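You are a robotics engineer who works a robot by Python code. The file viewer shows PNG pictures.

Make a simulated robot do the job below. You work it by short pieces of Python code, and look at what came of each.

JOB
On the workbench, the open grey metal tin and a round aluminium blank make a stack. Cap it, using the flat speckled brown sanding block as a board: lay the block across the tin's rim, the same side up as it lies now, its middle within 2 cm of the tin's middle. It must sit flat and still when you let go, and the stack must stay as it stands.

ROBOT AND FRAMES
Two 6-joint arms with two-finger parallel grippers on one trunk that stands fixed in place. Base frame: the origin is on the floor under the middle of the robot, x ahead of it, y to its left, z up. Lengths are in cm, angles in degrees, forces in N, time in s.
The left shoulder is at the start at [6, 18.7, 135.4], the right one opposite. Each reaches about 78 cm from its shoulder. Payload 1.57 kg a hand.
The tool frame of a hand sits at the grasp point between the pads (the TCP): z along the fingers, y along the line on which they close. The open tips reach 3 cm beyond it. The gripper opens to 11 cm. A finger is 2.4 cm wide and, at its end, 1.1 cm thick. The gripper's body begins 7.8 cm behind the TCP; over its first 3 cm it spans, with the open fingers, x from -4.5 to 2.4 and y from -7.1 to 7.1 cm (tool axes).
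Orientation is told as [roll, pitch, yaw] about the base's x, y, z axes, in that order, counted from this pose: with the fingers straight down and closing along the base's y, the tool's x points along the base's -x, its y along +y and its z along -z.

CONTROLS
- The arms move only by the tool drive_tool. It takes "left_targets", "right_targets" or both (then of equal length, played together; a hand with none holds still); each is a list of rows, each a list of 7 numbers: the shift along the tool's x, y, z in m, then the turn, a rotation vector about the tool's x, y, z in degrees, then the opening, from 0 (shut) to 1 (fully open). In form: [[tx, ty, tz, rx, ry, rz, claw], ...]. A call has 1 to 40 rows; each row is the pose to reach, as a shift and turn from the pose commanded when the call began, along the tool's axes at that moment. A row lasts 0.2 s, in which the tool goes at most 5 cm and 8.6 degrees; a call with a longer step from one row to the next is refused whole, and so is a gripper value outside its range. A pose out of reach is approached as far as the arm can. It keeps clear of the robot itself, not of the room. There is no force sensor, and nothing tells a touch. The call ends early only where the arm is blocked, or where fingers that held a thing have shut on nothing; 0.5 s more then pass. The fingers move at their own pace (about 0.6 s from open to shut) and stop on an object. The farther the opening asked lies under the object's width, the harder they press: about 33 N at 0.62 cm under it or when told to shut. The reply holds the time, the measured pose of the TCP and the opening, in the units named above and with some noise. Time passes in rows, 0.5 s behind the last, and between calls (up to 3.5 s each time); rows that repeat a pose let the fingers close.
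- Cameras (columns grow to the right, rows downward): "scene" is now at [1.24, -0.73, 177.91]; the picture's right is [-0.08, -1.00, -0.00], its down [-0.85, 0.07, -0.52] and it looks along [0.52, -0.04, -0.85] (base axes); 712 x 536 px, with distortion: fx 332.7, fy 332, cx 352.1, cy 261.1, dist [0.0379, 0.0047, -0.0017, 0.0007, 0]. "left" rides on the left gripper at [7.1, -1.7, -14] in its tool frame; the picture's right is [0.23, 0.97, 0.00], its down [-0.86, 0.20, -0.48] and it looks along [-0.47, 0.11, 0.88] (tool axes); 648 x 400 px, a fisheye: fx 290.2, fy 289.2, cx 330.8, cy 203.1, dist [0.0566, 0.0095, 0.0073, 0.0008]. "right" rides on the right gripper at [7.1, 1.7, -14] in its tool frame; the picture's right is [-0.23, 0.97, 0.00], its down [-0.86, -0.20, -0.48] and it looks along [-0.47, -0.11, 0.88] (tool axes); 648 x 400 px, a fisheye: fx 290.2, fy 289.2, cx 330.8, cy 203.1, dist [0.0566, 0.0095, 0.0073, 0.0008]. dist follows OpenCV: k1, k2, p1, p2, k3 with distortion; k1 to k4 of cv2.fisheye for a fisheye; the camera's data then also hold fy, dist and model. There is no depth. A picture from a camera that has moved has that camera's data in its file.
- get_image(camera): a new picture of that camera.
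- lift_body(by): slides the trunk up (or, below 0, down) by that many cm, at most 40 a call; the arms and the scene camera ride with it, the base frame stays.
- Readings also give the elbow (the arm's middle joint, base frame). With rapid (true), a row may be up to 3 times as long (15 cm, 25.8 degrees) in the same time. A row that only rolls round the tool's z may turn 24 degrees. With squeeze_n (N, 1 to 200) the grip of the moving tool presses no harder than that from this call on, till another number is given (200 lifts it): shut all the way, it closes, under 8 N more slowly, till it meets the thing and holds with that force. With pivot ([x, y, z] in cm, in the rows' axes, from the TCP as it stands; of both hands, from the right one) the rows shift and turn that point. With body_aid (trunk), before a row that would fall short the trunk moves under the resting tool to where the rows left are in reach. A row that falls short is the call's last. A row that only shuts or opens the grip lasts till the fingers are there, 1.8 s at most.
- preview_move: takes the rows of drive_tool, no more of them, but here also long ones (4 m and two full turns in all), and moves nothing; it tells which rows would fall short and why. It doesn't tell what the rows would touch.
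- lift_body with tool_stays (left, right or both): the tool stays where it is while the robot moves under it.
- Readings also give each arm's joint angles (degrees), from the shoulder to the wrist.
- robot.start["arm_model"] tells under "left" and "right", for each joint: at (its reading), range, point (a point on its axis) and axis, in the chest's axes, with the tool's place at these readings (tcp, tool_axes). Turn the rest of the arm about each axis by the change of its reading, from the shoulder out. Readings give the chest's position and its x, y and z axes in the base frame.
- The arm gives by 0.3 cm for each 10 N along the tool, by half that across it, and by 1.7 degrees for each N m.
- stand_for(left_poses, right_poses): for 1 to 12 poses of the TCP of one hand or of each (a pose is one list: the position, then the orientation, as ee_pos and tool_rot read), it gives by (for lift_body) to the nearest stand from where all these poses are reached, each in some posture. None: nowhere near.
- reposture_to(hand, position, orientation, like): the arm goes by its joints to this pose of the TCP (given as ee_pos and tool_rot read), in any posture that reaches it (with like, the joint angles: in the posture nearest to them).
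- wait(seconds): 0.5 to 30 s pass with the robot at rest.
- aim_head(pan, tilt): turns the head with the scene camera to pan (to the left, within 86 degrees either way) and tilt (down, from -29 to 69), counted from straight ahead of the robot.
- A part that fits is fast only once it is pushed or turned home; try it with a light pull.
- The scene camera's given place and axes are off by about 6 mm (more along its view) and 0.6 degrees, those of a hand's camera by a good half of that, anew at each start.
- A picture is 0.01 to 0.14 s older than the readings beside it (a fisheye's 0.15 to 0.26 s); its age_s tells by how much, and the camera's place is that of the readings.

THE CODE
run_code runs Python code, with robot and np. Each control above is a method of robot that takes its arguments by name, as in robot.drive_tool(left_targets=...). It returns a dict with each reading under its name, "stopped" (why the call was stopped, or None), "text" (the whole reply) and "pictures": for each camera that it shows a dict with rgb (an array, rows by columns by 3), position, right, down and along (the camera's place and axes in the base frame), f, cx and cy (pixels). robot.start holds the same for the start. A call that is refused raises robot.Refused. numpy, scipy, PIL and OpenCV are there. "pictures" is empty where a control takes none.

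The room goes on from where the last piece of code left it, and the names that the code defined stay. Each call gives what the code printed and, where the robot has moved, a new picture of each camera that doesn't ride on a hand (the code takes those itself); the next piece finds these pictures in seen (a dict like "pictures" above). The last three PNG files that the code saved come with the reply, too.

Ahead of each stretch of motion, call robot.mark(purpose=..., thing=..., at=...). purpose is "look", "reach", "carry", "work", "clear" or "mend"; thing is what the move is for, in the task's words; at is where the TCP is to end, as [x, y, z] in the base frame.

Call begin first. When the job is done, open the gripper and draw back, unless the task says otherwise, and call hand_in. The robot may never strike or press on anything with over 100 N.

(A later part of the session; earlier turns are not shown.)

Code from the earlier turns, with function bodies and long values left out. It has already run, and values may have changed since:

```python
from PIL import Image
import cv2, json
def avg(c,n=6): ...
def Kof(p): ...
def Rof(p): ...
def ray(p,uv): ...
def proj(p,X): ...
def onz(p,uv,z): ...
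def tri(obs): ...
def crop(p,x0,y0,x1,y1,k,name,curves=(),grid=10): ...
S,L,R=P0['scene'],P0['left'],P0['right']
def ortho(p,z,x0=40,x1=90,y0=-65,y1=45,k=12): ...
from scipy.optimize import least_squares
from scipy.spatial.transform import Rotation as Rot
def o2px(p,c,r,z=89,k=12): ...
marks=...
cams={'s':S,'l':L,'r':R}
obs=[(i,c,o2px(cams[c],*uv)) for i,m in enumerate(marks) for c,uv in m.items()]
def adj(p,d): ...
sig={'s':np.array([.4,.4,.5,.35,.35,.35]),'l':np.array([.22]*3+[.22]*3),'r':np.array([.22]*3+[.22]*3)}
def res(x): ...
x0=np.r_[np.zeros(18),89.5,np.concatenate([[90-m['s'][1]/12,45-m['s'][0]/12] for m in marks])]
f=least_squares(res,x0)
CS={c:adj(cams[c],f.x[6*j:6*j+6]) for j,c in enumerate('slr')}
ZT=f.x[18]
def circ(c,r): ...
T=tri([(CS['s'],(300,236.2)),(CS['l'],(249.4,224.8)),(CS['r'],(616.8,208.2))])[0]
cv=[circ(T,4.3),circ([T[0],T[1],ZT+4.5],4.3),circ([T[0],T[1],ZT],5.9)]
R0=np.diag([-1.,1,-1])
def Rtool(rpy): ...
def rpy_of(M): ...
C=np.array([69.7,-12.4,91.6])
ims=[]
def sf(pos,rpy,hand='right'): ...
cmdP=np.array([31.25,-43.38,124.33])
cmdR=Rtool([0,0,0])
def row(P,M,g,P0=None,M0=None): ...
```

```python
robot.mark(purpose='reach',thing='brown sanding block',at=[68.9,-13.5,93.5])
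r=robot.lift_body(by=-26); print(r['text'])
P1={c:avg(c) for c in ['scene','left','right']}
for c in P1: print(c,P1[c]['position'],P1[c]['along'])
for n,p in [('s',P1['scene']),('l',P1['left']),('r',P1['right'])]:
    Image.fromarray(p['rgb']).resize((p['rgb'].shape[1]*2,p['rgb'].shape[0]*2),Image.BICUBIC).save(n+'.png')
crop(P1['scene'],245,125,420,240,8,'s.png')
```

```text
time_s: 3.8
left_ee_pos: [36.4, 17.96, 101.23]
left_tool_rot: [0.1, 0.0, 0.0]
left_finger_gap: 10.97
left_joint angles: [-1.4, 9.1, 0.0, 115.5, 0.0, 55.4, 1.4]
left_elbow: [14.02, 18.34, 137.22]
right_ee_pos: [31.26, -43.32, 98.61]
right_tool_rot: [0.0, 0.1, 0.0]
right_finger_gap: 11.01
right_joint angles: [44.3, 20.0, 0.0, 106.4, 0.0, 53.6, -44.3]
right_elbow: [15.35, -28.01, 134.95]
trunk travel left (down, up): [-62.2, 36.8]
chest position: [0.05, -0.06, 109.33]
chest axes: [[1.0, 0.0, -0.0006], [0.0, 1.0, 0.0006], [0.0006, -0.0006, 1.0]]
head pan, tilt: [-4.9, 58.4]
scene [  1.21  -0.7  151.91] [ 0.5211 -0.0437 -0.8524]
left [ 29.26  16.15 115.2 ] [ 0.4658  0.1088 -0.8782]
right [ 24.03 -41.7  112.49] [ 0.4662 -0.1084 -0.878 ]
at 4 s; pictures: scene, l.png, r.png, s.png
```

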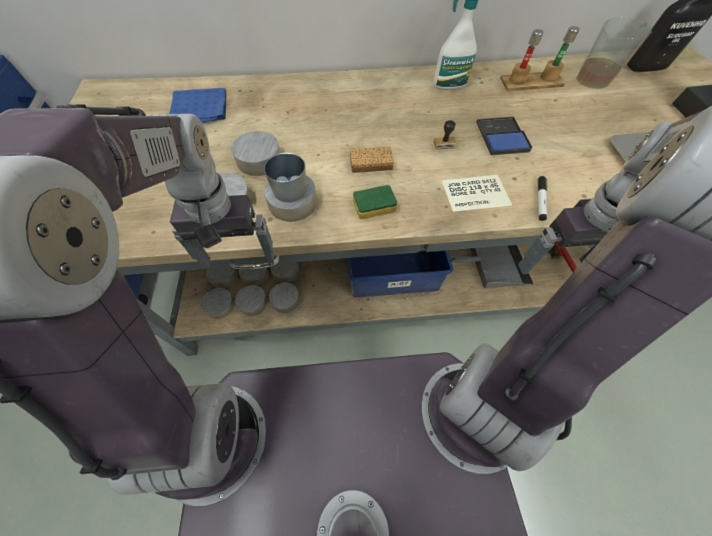

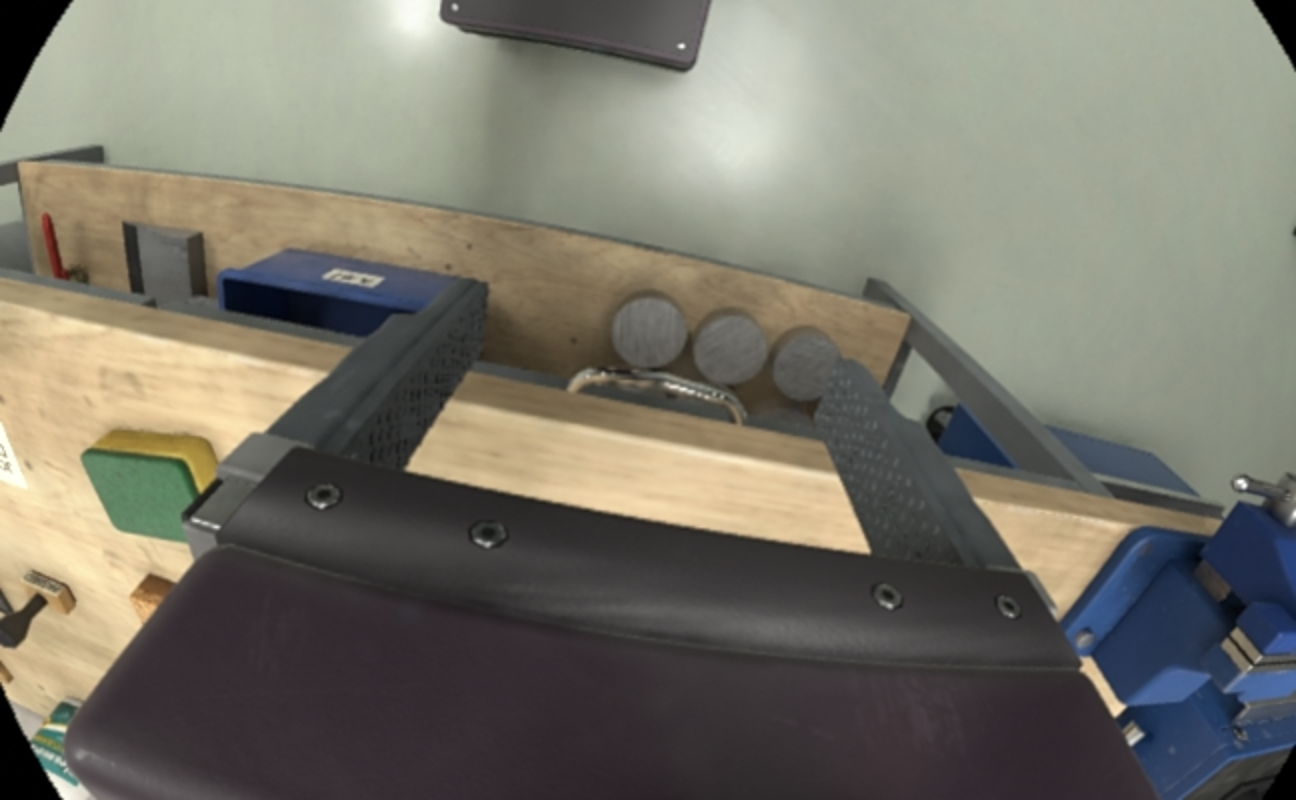

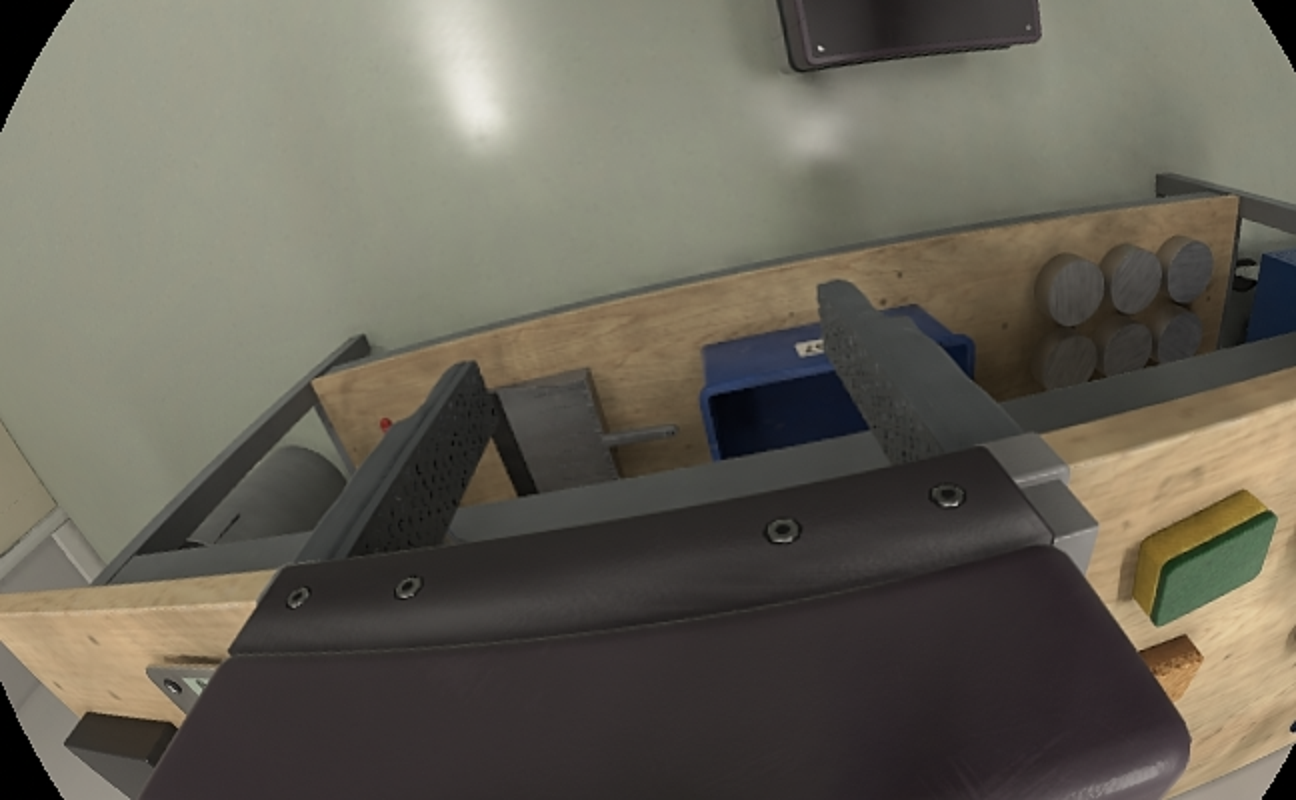

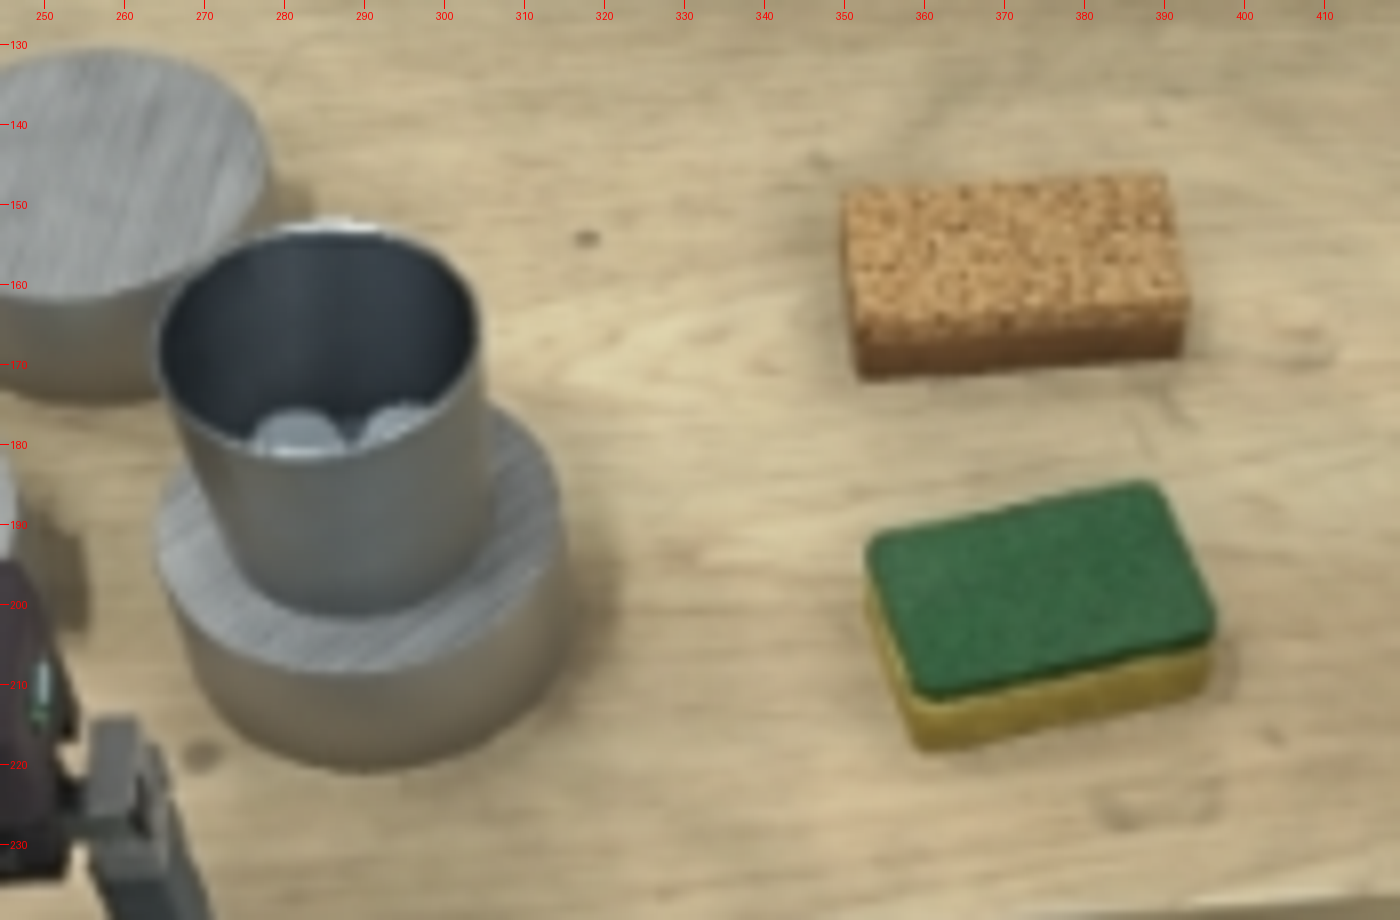

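```python
def state(r,h='right'): return np.array(r[h+'_ee_pos'],float),Rtool(r[h+'_tool_rot'])
def prof(n,a=.3):
    t=(np.arange(n)+.5)/n; v=np.minimum(1,np.minimum(t,1-t)/a); return np.cumsum(v)/v.sum()
def slerp(A,B,s): return A@Rot.from_rotvec(s*Rot.from_matrix(A.T@B).as_rotvec()).as_matrix()
cmdP=np.array([31.25,-43.36,98.45]); cmdR=Rtool([0,0,0])
Pg=np.array([64.0,-20.6,99.0]); Mg=Rtool([0,-50,55])
rows=[row(cmdP+(Pg-cmdP)*s+[0,0,2.5*np.sin(np.pi*s)],slerp(cmdR,Mg,s),1) for s in prof(14)]
Gp=C-1.7*Mg[:,2]+[0,0,.6]
pv=robot.preview_move(right_targets=rows+[row(Gp+[0,0,3],Mg,1),row(Gp,Mg,1)])['text']; print(pv)
if 'every row' in pv:
    robot.mark(purpose='reach',thing='brown sanding block',at=[*map(float,Pg)])
    r=robot.drive_tool(right_targets=rows); print(r['text']); cmdP,cmdR=Pg,Mg
    P2={c:avg(c) for c in ['scene','right']}
    Image.fromarray(P2['right']['rgb']).resize((1296,800),Image.BICUBIC).save('r.png')
    crop(P2['scene'],300,100,500,250,6,'s.png')
```

```text
every row is in reach
time_s: 7.6
left_ee_pos: [36.44, 17.92, 101.08]
left_tool_rot: [0.1, 0.1, 0.0]
left_finger_gap: 10.97
left_joint angles: [-1.4, 9.0, 0.0, 115.7, 0.0, 55.3, 1.4]
left_elbow: [14.02, 18.34, 137.22]
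right_ee_pos: [63.94, -20.52, 98.97]
right_tool_rot: [-0.2, -49.9, 55.1]
right_finger_gap: 11.01
right_joint angles: [19.8, 56.7, 0.0, 58.1, 55.9, 62.9, -101.0]
right_elbow: [30.42, -27.39, 122.21]
right joints allow a turn about the tool's z of: [270.0, -70.0]
trunk travel left (down, up): [-62.2, 36.8]
chest position: [0.05, -0.02, 109.33]
chest axes: [[1.0, 0.0, -0.0015], [0.0, 1.0, 0.0004], [0.0015, -0.0004, 1.0]]
head pan, tilt: [-4.9, 58.4]
at 8 s; pictures: scene, r.png, s.png
```

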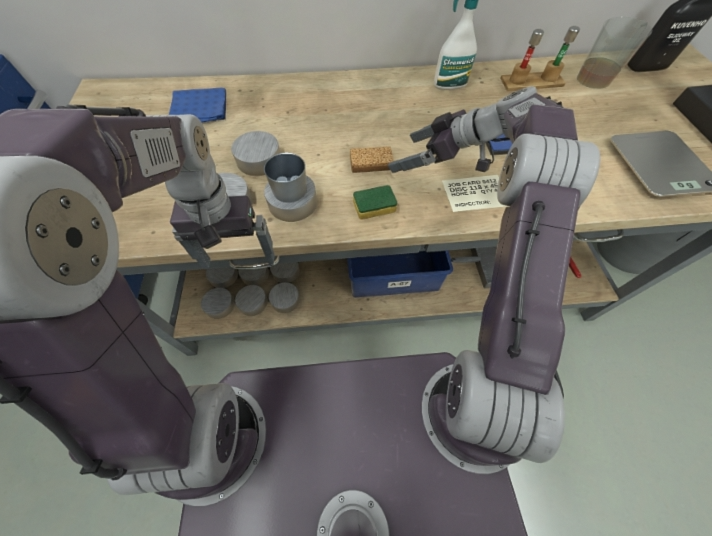

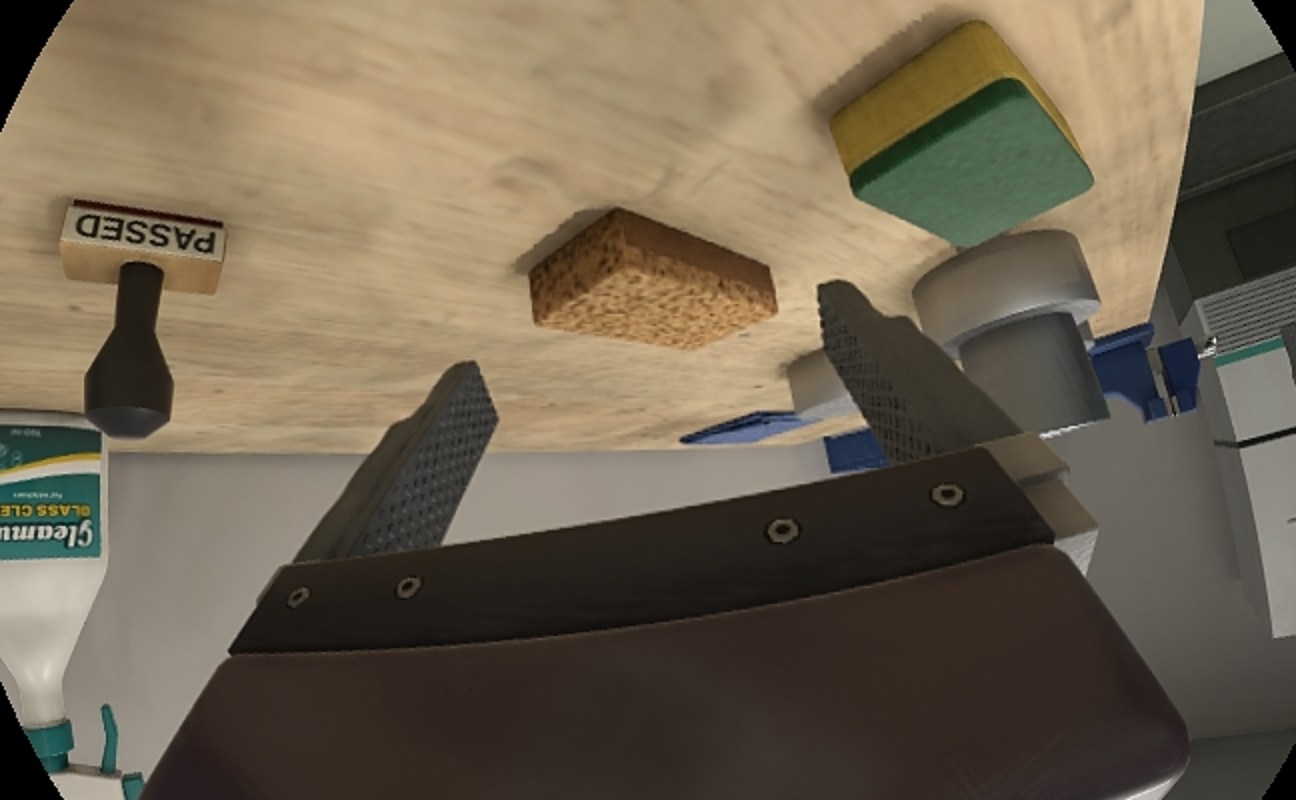

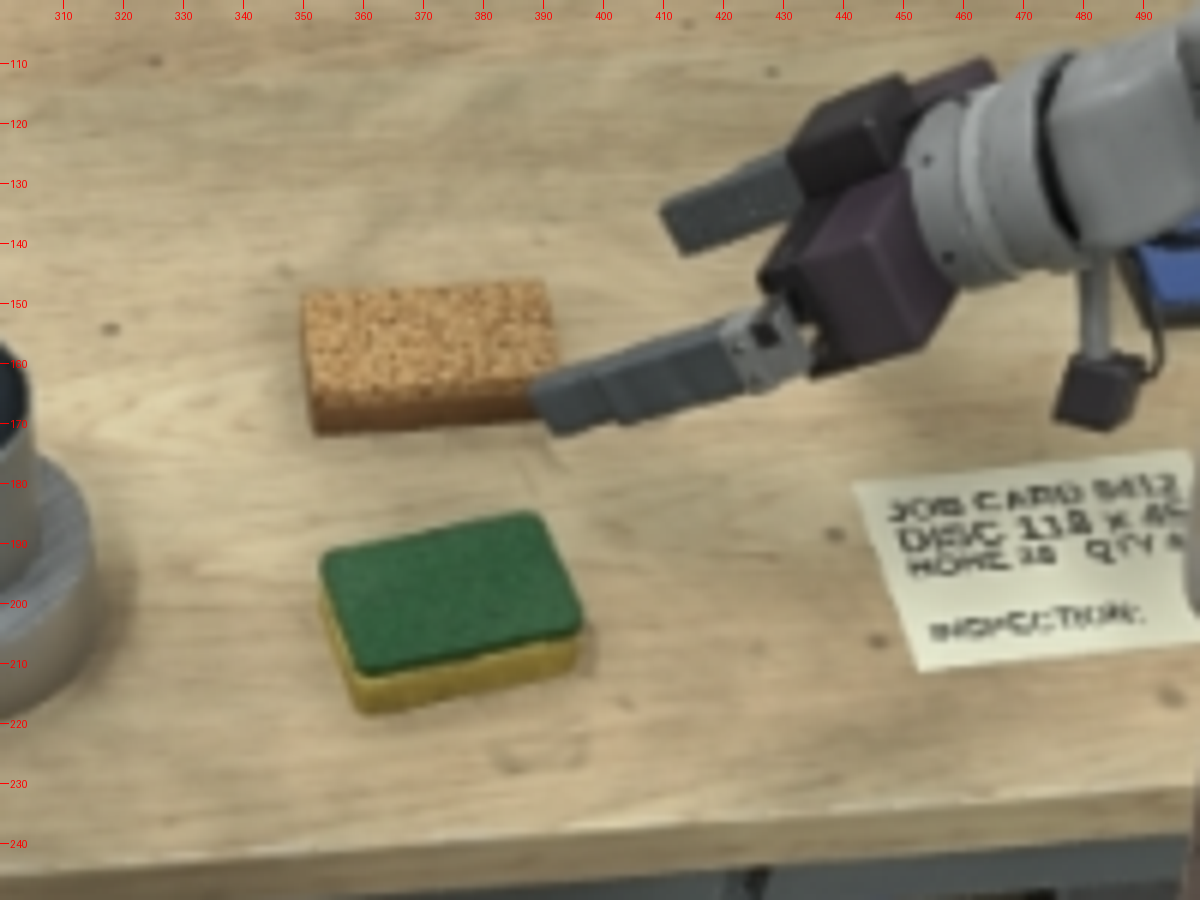

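```python
def meas(n=6):
    rs=[robot.get_image(camera='right') for i in range(n)]
    return rs
rs=meas(3); print(rs[0].keys()); print(rs[0]['text'])
for x in rs: print(x['pictures']['right']['position'],x['pictures']['right']['along'])
print(P2['scene']['position'],P2['scene']['along'])
crop(P2['right'],215,90,445,225,6,'r.png')
crop(P2['scene'],375,115,450,185,14,'s.png',grid=5)
crop(P2['right'],440,105,570,230,8,'t.png')
```

```text
dict_keys(['stopped', 'text', 'taken', 'pictures'])
taken
[ 53.69 -32.13 102.54] [ 0.6479  0.7321 -0.2105]
[ 53.69 -32.13 102.54] [ 0.6479  0.7321 -0.2105]
[ 53.69 -32.13 102.54] [ 0.6479  0.7321 -0.2105]
[  1.35  -0.67 151.91] [ 0.5203 -0.0439 -0.8528]
at 8 s; pictures: r.png, s.png, t.png
```

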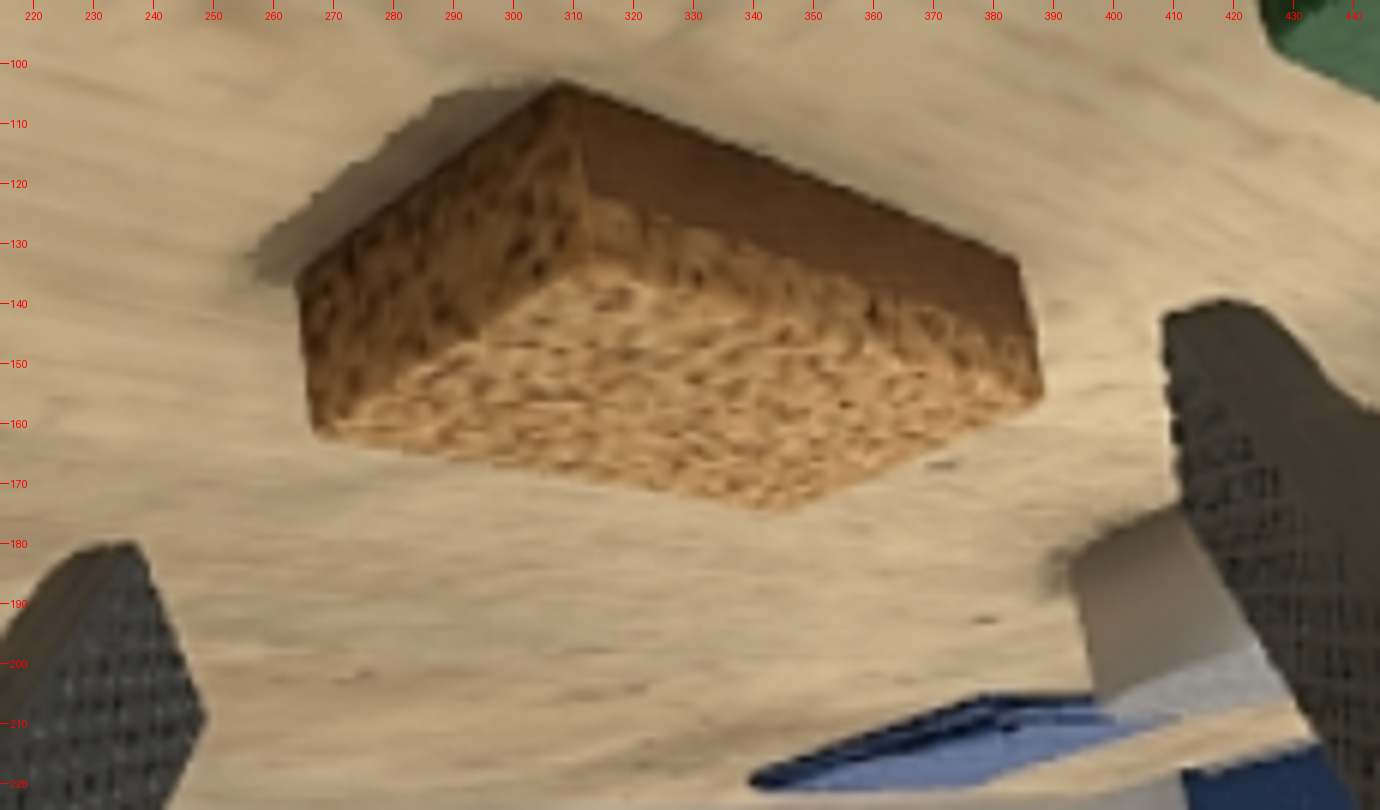

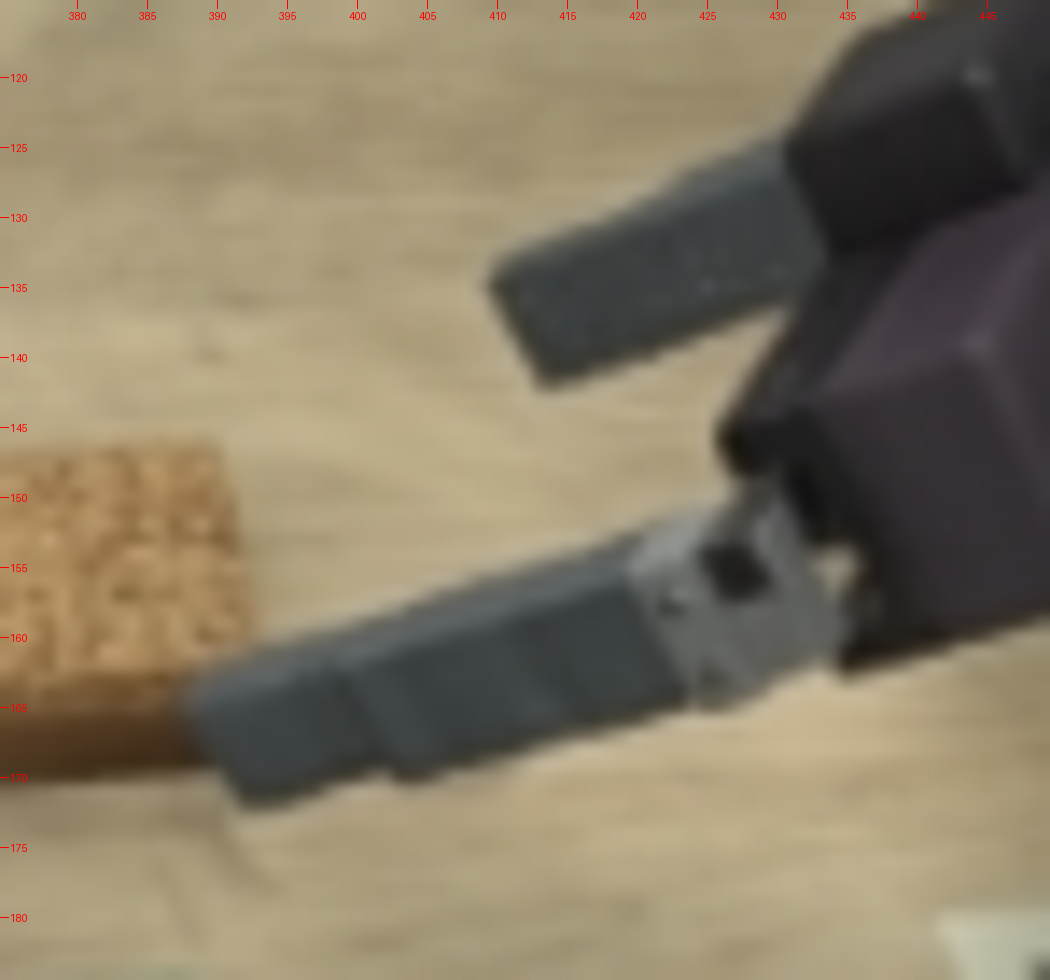

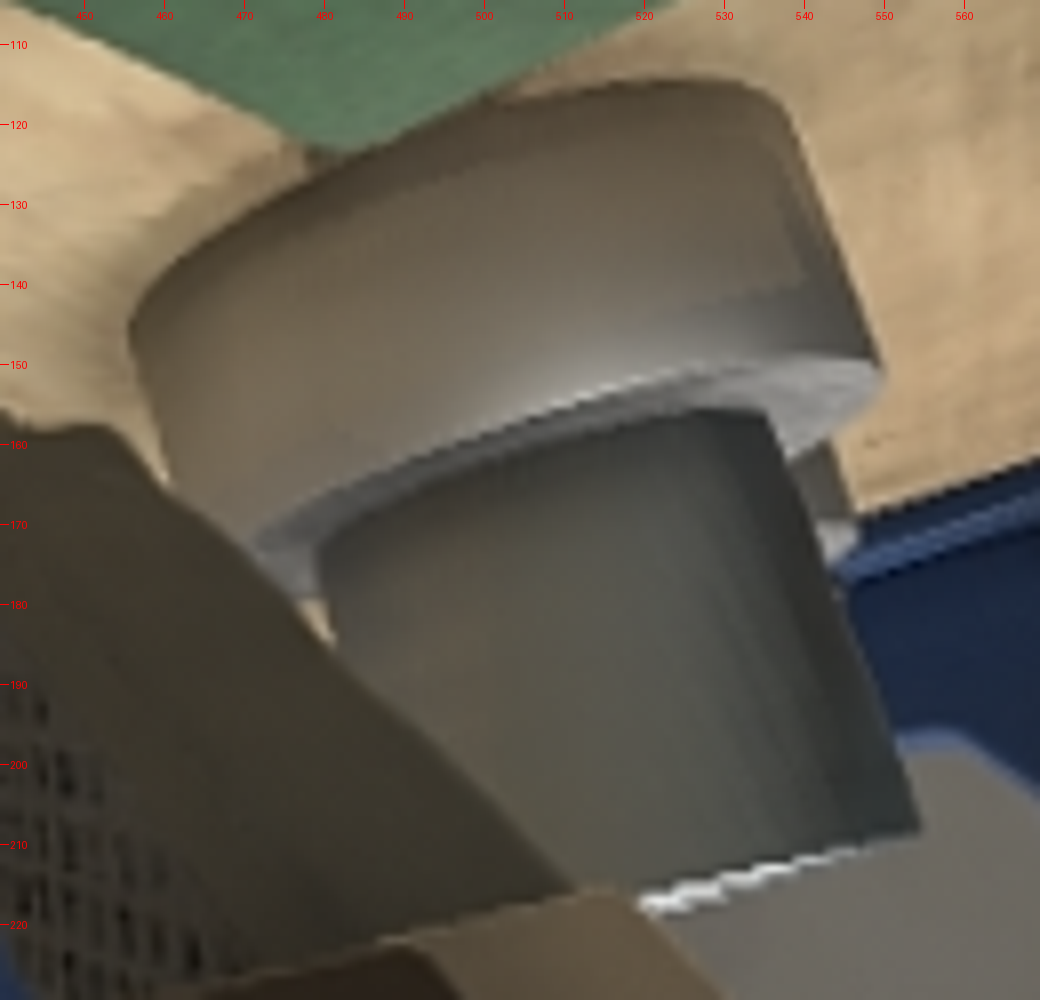

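```python
def adjc(p,d,e=np.zeros(6)):
    q=dict(p); Rm=Rof(p)
    Q=Rot.from_rotvec(np.radians(Rm.T@d[3:6]+e[3:])).as_matrix()
    q['position']=p['position']+Rm.T@d[:3]+e[:3]
    for k in ['right','down','along']: q[k]=Q@p[k]
    return q
V={'s0':S,'l0':L,'r0':R,'s1':P1['scene'],'r1':P1['right'],'l1':P1['left'],'s2':P2['scene'],'r2':P2['right']}
tp2,tM2=state(r)
def boxpt(b,zt,sl,sw,top):
    cx,cy,be,Ln,W,H=b; a=np.array([np.cos(np.radians(be)),np.sin(np.radians(be)),0]); c=np.array([-a[1],a[0],0])
    return np.array([cx,cy,zt+H*top])+a*sl*Ln/2+c*sw*W/2
# sl=+1 left end, sw=+1 near side
bobs=[('s0',(1,-1,1),(349.7,211.7)),('s0',(-1,-1,1),(382.3,209.6)),('s0',(1,1,0),(351.7,231)),('s0',(-1,1,0),(384,228.5)),
('s1',(1,-1,1),(349.4,147.8)),('s1',(-1,-1,1),(390.2,145.9)),('s1',(1,1,0),(351.7,172.2)),('s1',(-1,1,0),(392.2,169.1)),('s1',(-1,1,1),(393.4,161.8)),
('r2',(-1,1,0),(307.7,102.4)),('r2',(1,1,0),(384.2,132.6)),('r2',(1,1,1),(388.6,156.3)),('r2',(1,-1,1),(345.5,175.3)),('r2',(-1,-1,1),(266.6,162.3)),('r2',(-1,-1,0),(263.8,135.3)),('r2',(-1,1,1),(312.5,133)),
('r1',(-1,1,0),(592.5,316.8)),('l1',(1,1,0),(74.3,286.3))]
fobs=[('r2',(1,-1),(237.3,179.5)),('r2',(-1,-1),(248.8,209)),('r2',(1,1),(407.8,141.6)),('r2',(-1,1),(411.4,174)),
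('s2',(-1,-1),(409,134.8)),('s2',(1,-1),(413.2,142.8))]
mobs=[(i,c+'0',uv) for i,c,uv in obs]+[(0,'s1',(269.7,218.8)),(1,'s1',(317.7,154.2)),(1,'r2',(371.3,167)),(1,'s2',(317.8,154.1)),(5,'s2',(438.6,188.5)),(6,'s2',(445.8,206.2)),(2,'s2',(521.5,179.5))][:-1]
vn=list(V)
def unpack(x):
    d={c:x[6*j:6*j+6] for j,c in enumerate('slr')}; o=18
    e={v:x[o+6*j:o+6*j+6] for j,v in enumerate(vn)}; o+=6*len(vn)
    return d,e,x[o],x[o+1:o+7],x[o+7:o+10],x[o+10:].reshape(-1,2)
def res2(x,verbose=False):
    d,e,z,b,fg,XY=unpack(x); cs={v:adjc(V[v],d[v[0]],e[v]) for v in vn}
    rr=[d[c]/sig[c] for c in 'slr']+[e[v]/np.array([.05]*3+[.06]*3) for v in vn]+[(fg-[1.15,5.5,3])/[.1,fsig,.4]]
    for i,v,uv in mobs: rr.append((proj(cs[v],[*XY[i],z])[0]-uv)/.35)
    for v,k,uv in bobs:
        q=proj(cs[v],boxpt(b,z,*k))[0]-uv; rr.append(q/(.9 if v in('r1','l1') else .45))
        if verbose: print(v,k,q.round(1))
    for v,k,uv in fobs:
        q=proj(cs[v],tp2+e['r2'][:3]+tM2@(fg*[k[0],k[1],1]))[0]-uv; rr.append(q/.6)
        if verbose: print('f',v,k,q.round(1))
    return np.concatenate(rr)
x0=np.r_[np.zeros(18+6*len(vn)),90.2,[69.7,-12.4,90,11,6,2.5],[1.2,5.5,3],f.x[19:]]
for fsig in [.3,.05]:
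    f2=least_squares(res2,x0); d,e,ZT,B,fg,XY=unpack(f2.x)
    sd=unpack(np.sqrt(np.diag(np.linalg.inv(f2.jac.T@f2.jac))))
    print(f2.cost,{k:v.round(2) for k,v in d.items()},ZT,B.round(2),fg.round(2),'sd',sd[2],sd[3].round(2))
_=res2(f2.x,True)
cs={v:adjc(V[v],d[v[0]],e[v]) for v in vn}
T=tri([(cs['s0'],(300,236.2)),(cs['l0'],(249.4,224.8)),(cs['r0'],(616.8,208.2)),(cs['s1'],(284.4,166.8))]);print(T)
```

```text
2177.481398887474 {'s': array([ 0.2 , -1.58,  1.2 , -0.2 ,  0.76,  0.79]), 'l': array([ 0.49,  2.13,  2.02,  1.51, -0.89,  0.09]), 'r': array([ 0.45,  0.8 ,  0.92,  0.37, -0.44,  1.08])} 91.72353939830123 [ 68.52 -12.98  89.97   9.56   5.61   2.57] [0.99 4.88 1.21] sd 0.12276077251235956 [0.09 0.11 0.25 0.06 0.05 0.03]
2212.3595790268373 {'s': array([-0.01, -1.33,  0.94, -0.21,  0.78,  0.74]), 'l': array([ 0.76,  2.02,  2.07,  1.56, -0.85,  0.06]), 'r': array([ 0.56,  0.55,  0.6 ,  0.34, -0.7 ,  1.04])} 91.37280004401573 [ 68.54 -12.87  89.9    9.7    5.73   2.61] [1.04 5.21 1.93] sd 0.11641679324989922 [0.09 0.11 0.25 0.06 0.05 0.03]
s0 (1, -1, 1) [1.7 1.1]
s0 (-1, -1, 1) [-1.1  0.9]
s0 (1, 1, 0) [1.5 0.9]
s0 (-1, 1, 0) [-0.8  1. ]
s1 (1, -1, 1) [2.  0.7]
s1 (-1, -1, 1) [-1.1 -0. ]
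s1 (1, 1, 0) [2.  0.1]
s1 (-1, 1, 0) [-0.6  0.4]
s1 (-1, 1, 1) [-0.7 -0.3]
r2 (-1, 1, 0) [ 0.5 -0.9]
r2 (1, 1, 0) [-1.3 -2.3]
r2 (1, 1, 1) [ 1.  -1.6]
r2 (1, -1, 1) [-0.7  0.2]
r2 (-1, -1, 1) [1.  1.5]
r2 (-1, -1, 0) [0.3 0.6]
r2 (-1, 1, 1) [ 1.7 -0.3]
r1 (-1, 1, 0) [-32.   13.5]
l1 (1, 1, 0) [24.3 10.6]
f r2 (1, -1) [-1.3  1.5]
f r2 (-1, -1) [-0.5  0.8]
f r2 (1, 1) [-0.6 -2. ]
f r2 (-1, 1) [ 0.7 -1.5]
f s2 (-1, -1) [-0.8  1. ]
f s2 (1, -1) [-1.   0.3]
(array([ 58.01,   7.98, 101.77]), [array([-0.7,  0.3]), array([-3.1,  1.5]), array([-1.2, -1.5]), array([-1.6, -0.2])])
at 8 s; pictures: none, as the robot has not moved
```

```python
bobs=bobs[:-2]+[('r1',(1,1,0),(592.5,316.8)),('l1',(-1,1,0),(74.3,286.3))]
for fsig in [.3,.05]:
    f2=least_squares(res2,x0); d,e,ZT,B,fg,XY=unpack(f2.x)
    sd=unpack(np.sqrt(np.diag(np.linalg.inv(f2.jac.T@f2.jac))))
    print(f2.cost,{k:v.round(2) for k,v in d.items()},ZT,B.round(2),fg.round(2),'sd',sd[2],sd[3].round(2))
_=res2(f2.x,True)
cs={v:adjc(V[v],d[v[0]],e[v]) for v in vn}
T=tri([(cs['s0'],(300,236.2)),(cs['l0'],(249.4,224.8)),(cs['r0'],(616.8,208.2)),(cs['s1'],(284.4,166.8))]);print(T);T=T[0]
print(e['r2'])
cv=[circ(T,4.4),circ([T[0],T[1],ZT+4.5],5.9),circ([T[0],T[1],ZT],5.9)]
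crop(cs['r2'],440,105,570,230,7,'t.png',cv)
crop(cs['s1'],245,135,335,230,9,'s.png',cv)
```

```text
20.75638434464369 {'s': array([ 0.27, -0.21, -0.94,  0.09,  0.14,  0.17]), 'l': array([ 0.16,  0.07,  0.07, -0.09, -0.02,  0.1 ]), 'r': array([ 0.45,  0.04,  0.04, -0.13, -0.04, -0.15])} 90.24356182282867 [ 69.8  -11.98  89.91  10.82   6.06   2.73] [1.13 5.58 2.91] sd 0.13005514577776559 [0.1  0.11 0.25 0.07 0.06 0.03]
21.362359484912417 {'s': array([ 0.3 , -0.25, -0.9 ,  0.1 ,  0.14,  0.17]), 'l': array([ 0.12,  0.09,  0.07, -0.1 , -0.02,  0.11]), 'r': array([ 0.44,  0.07,  0.09, -0.13, -0.  , -0.14])} 90.294553189989 [ 69.8  -12.    89.92  10.79   6.04   2.72] [1.12 5.54 2.81] sd 0.12138856591679884 [0.1  0.11 0.25 0.07 0.05 0.03]
s0 (1, -1, 1) [0.1 0. ]
s0 (-1, -1, 1) [-0.3 -0.1]
s0 (1, 1, 0) [-0.3  0.2]
s0 (-1, 1, 0) [-0.2  0.4]
s1 (1, -1, 1) [0.1 0.3]
s1 (-1, -1, 1) [-0.3 -0.3]
s1 (1, 1, 0) [-0.3 -0.1]
s1 (-1, 1, 0) [-0.1  0.4]
s1 (-1, 1, 1) [-0.2 -0.4]
r2 (-1, 1, 0) [-0.2  0.1]
r2 (1, 1, 0) [-0.8 -0.1]
r2 (1, 1, 1) [ 0.7 -0.1]
r2 (1, -1, 1) [-0.1 -0.2]
r2 (-1, -1, 1) [-0.1 -0.1]
r2 (-1, -1, 0) [-0.2 -0.4]
r2 (-1, 1, 1) [0.1 0. ]
r1 (1, 1, 0) [-0.2 -0.3]
l1 (-1, 1, 0) [-0.1  0.3]
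f r2 (1, -1) [-0.1 -0.2]
f r2 (-1, -1) [ 0.1 -0.6]
f r2 (1, 1) [-0.2  0.2]
f r2 (-1, 1) [0.3 0.7]
f s2 (-1, -1) [0.  0.3]
f s2 (1, -1) [ 0. -0.]
(array([ 57.7 ,   8.85, 101.64]), [array([0.1, 0.4]), array([-0.4,  1. ]), array([-0.1, -0.2]), array([-0.2,  0. ])])
[ 0.00017512 -0.02132712  0.01217213  0.04633801  0.00259956  0.00237908]
at 8 s; pictures: t.png, s.png
```

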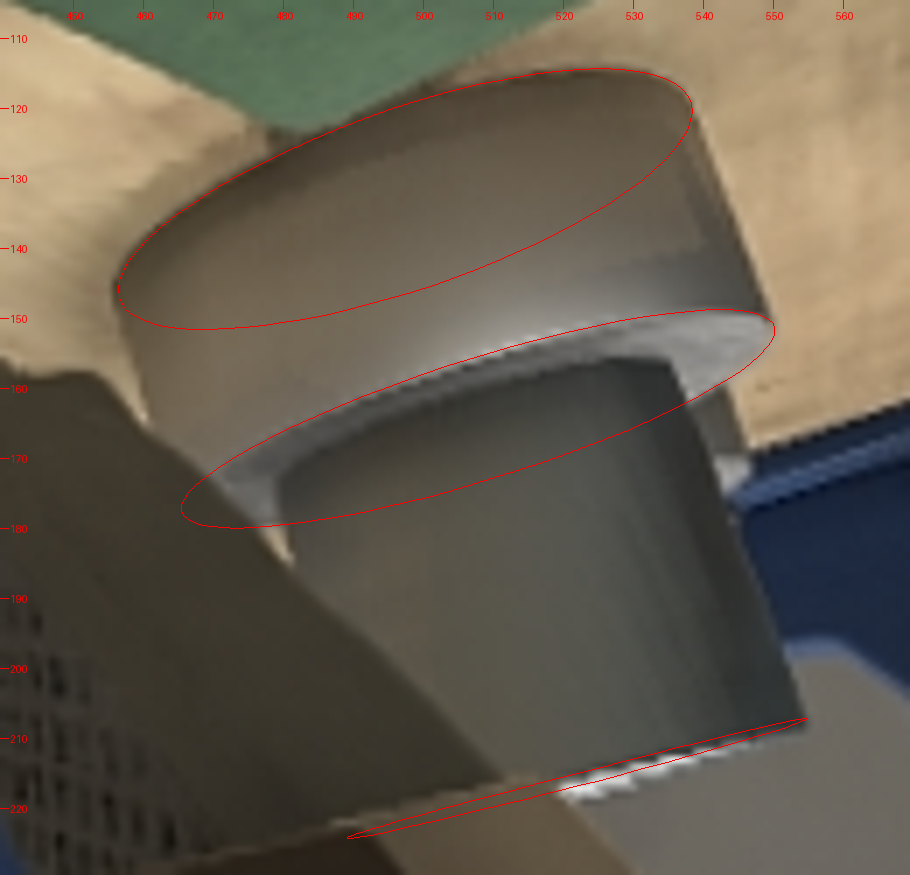

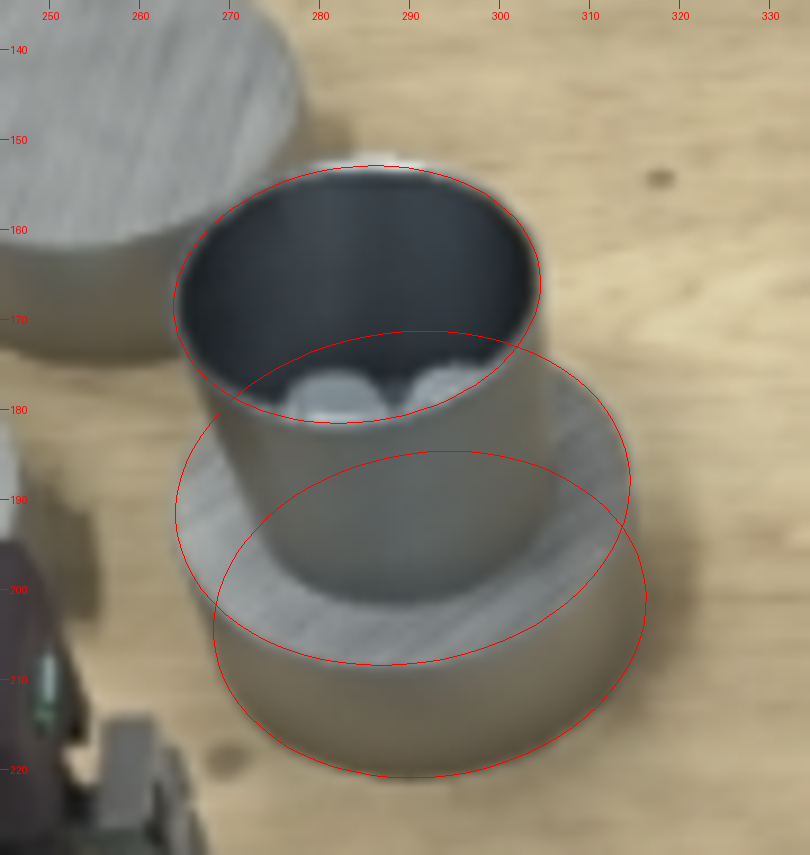

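```python
ZT=90.27; B=np.array([69.8,-12.0,89.9,10.8,6.05,2.72]); T=np.array([57.7,8.85,101.72]); DC=d
def bez(Ps,s):
    Ps=[np.array(p,float) for p in Ps]
    while len(Ps)>1: Ps=[a+(b-a)*s for a,b in zip(Ps[:-1],Ps[1:])]
    return Ps[0]
def fingerpts(g,side):
    X,Y,Z=np.meshgrid(np.linspace(-1.2,1.2,13),side*(g/2+np.array([0,.5,1.1])),np.linspace(-7,3,51)); return np.c_[X.ravel(),Y.ravel(),Z.ravel()]
def clr(P,M,g,b,zt):
    out=[]
    for side in (1,-1):
        W=P+fingerpts(g,side)@M.T-[b[0],b[1],zt+b[5]/2]
        q=np.abs(W@Rot.from_euler('z',b[2],degrees=True).as_matrix())-b[3:]/2
        out.append(round((np.linalg.norm(np.maximum(q,0),axis=1)+np.minimum(q.max(1),0)).min(),2))
    return out
Ps=np.array([69.1,-12.95,93.85])
ctrl=[cmdP,[68.0,-15.5,98.3],[69.15,-13.3,97.6],Ps]
pts=[bez(ctrl,s) for s in prof(10,.35)]
for p in pts:
    w=p-24.3*Mg[:,2]; print(p.round(2),clr(p,Mg,11,B,ZT),round(np.linalg.norm(w-[5.96,-18.67,109.38]),2))
rows=[row(p,Mg,1) for p in pts]
print(robot.preview_move(right_targets=rows)['text'])
```

```text
[ 64.26 -20.27  98.95] [np.float64(6.89), np.float64(5.7)] 50.78
[ 64.98 -19.33  98.82] [np.float64(6.18), np.float64(4.86)] 51.15
[ 66.03 -17.93  98.57] [np.float64(5.15), np.float64(3.66)] 51.71
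[ 67.21 -16.29  98.14] [np.float64(3.94), np.float64(2.43)] 52.37
[ 68.07 -14.99  97.57] [np.float64(2.91), np.float64(1.84)] 52.85
[ 68.65 -14.03  96.78] [np.float64(2.0), np.float64(1.54)] 53.17
[ 68.98 -13.38  95.72] [np.float64(1.24), np.float64(1.21)] 53.32
[ 69.08 -13.08  94.76] [np.float64(0.73), np.float64(0.76)] 53.34
[ 69.1  -12.98  94.09] [np.float64(0.44), np.float64(0.39)] 53.33
[ 69.1  -12.95  93.85] [np.float64(0.43), np.float64(0.26)] 53.32
every row is in reach
at 8 s; pictures: scene
```

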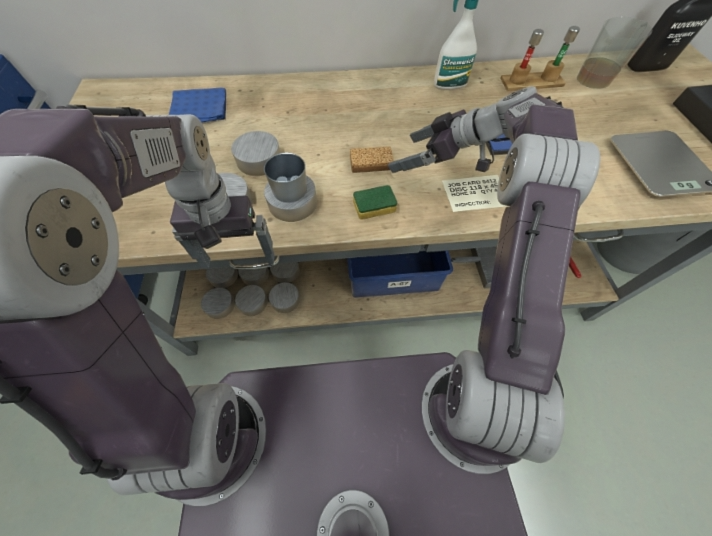

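```python
Ps=np.array([69.17,-13.0,93.85]); ctrl[-1]=Ps; ctrl[-2]=[69.2,-13.35,97.6]
rows=[row(bez(ctrl,s),Mg,1) for s in prof(9,.35)]
robot.mark(purpose='reach',thing='brown sanding block',at=[*map(float,Ps)])
r=robot.drive_tool(right_targets=rows); print(r['text']); cmdP=Ps
def look():
    return adjc(avg('scene',4),DC['s']),adjc(avg('right',3),DC['r'])
def boxcurves(b,zt):
    o=[(1,1),(1,-1),(-1,-1),(-1,1),(1,1)]
    def dense(P): return np.concatenate([np.linspace(a,c,8) for a,c in zip(P[:-1],P[1:])])
    return [dense([boxpt(b,zt,*k,t) for k in o]) for t in (0,1)]
s3,r3=look()
crop(r3,150,50,520,290,4,'r.png',boxcurves(B,ZT),grid=20)
crop(s3,320,110,480,225,8,'s.png',boxcurves(B,ZT))
```

```text
time_s: 9.7
left_ee_pos: [36.44, 17.94, 101.07]
left_tool_rot: [0.0, 0.1, 0.0]
left_finger_gap: 10.97
left_joint angles: [-1.4, 9.0, 0.0, 115.8, 0.0, 55.3, 1.4]
left_elbow: [13.87, 18.65, 137.23]
right_ee_pos: [69.18, -12.9, 93.84]
right_tool_rot: [-0.1, -49.9, 55.1]
right_finger_gap: 11.01
right_joint angles: [10.1, 72.4, 0.0, 36.9, 54.2, 58.8, -90.0]
right_elbow: [33.71, -23.6, 115.06]
right joints allow a turn about the tool's z of: [260.0, -80.0]
trunk travel left (down, up): [-62.2, 36.8]
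chest position: [0.07, -0.0, 109.33]
chest axes: [[1.0, 0.0, -0.0018], [0.0, 1.0, 0.0002], [0.0018, -0.0002, 1.0]]
head pan, tilt: [-4.9, 58.4]
at 10 s; pictures: scene, r.png, s.png
```

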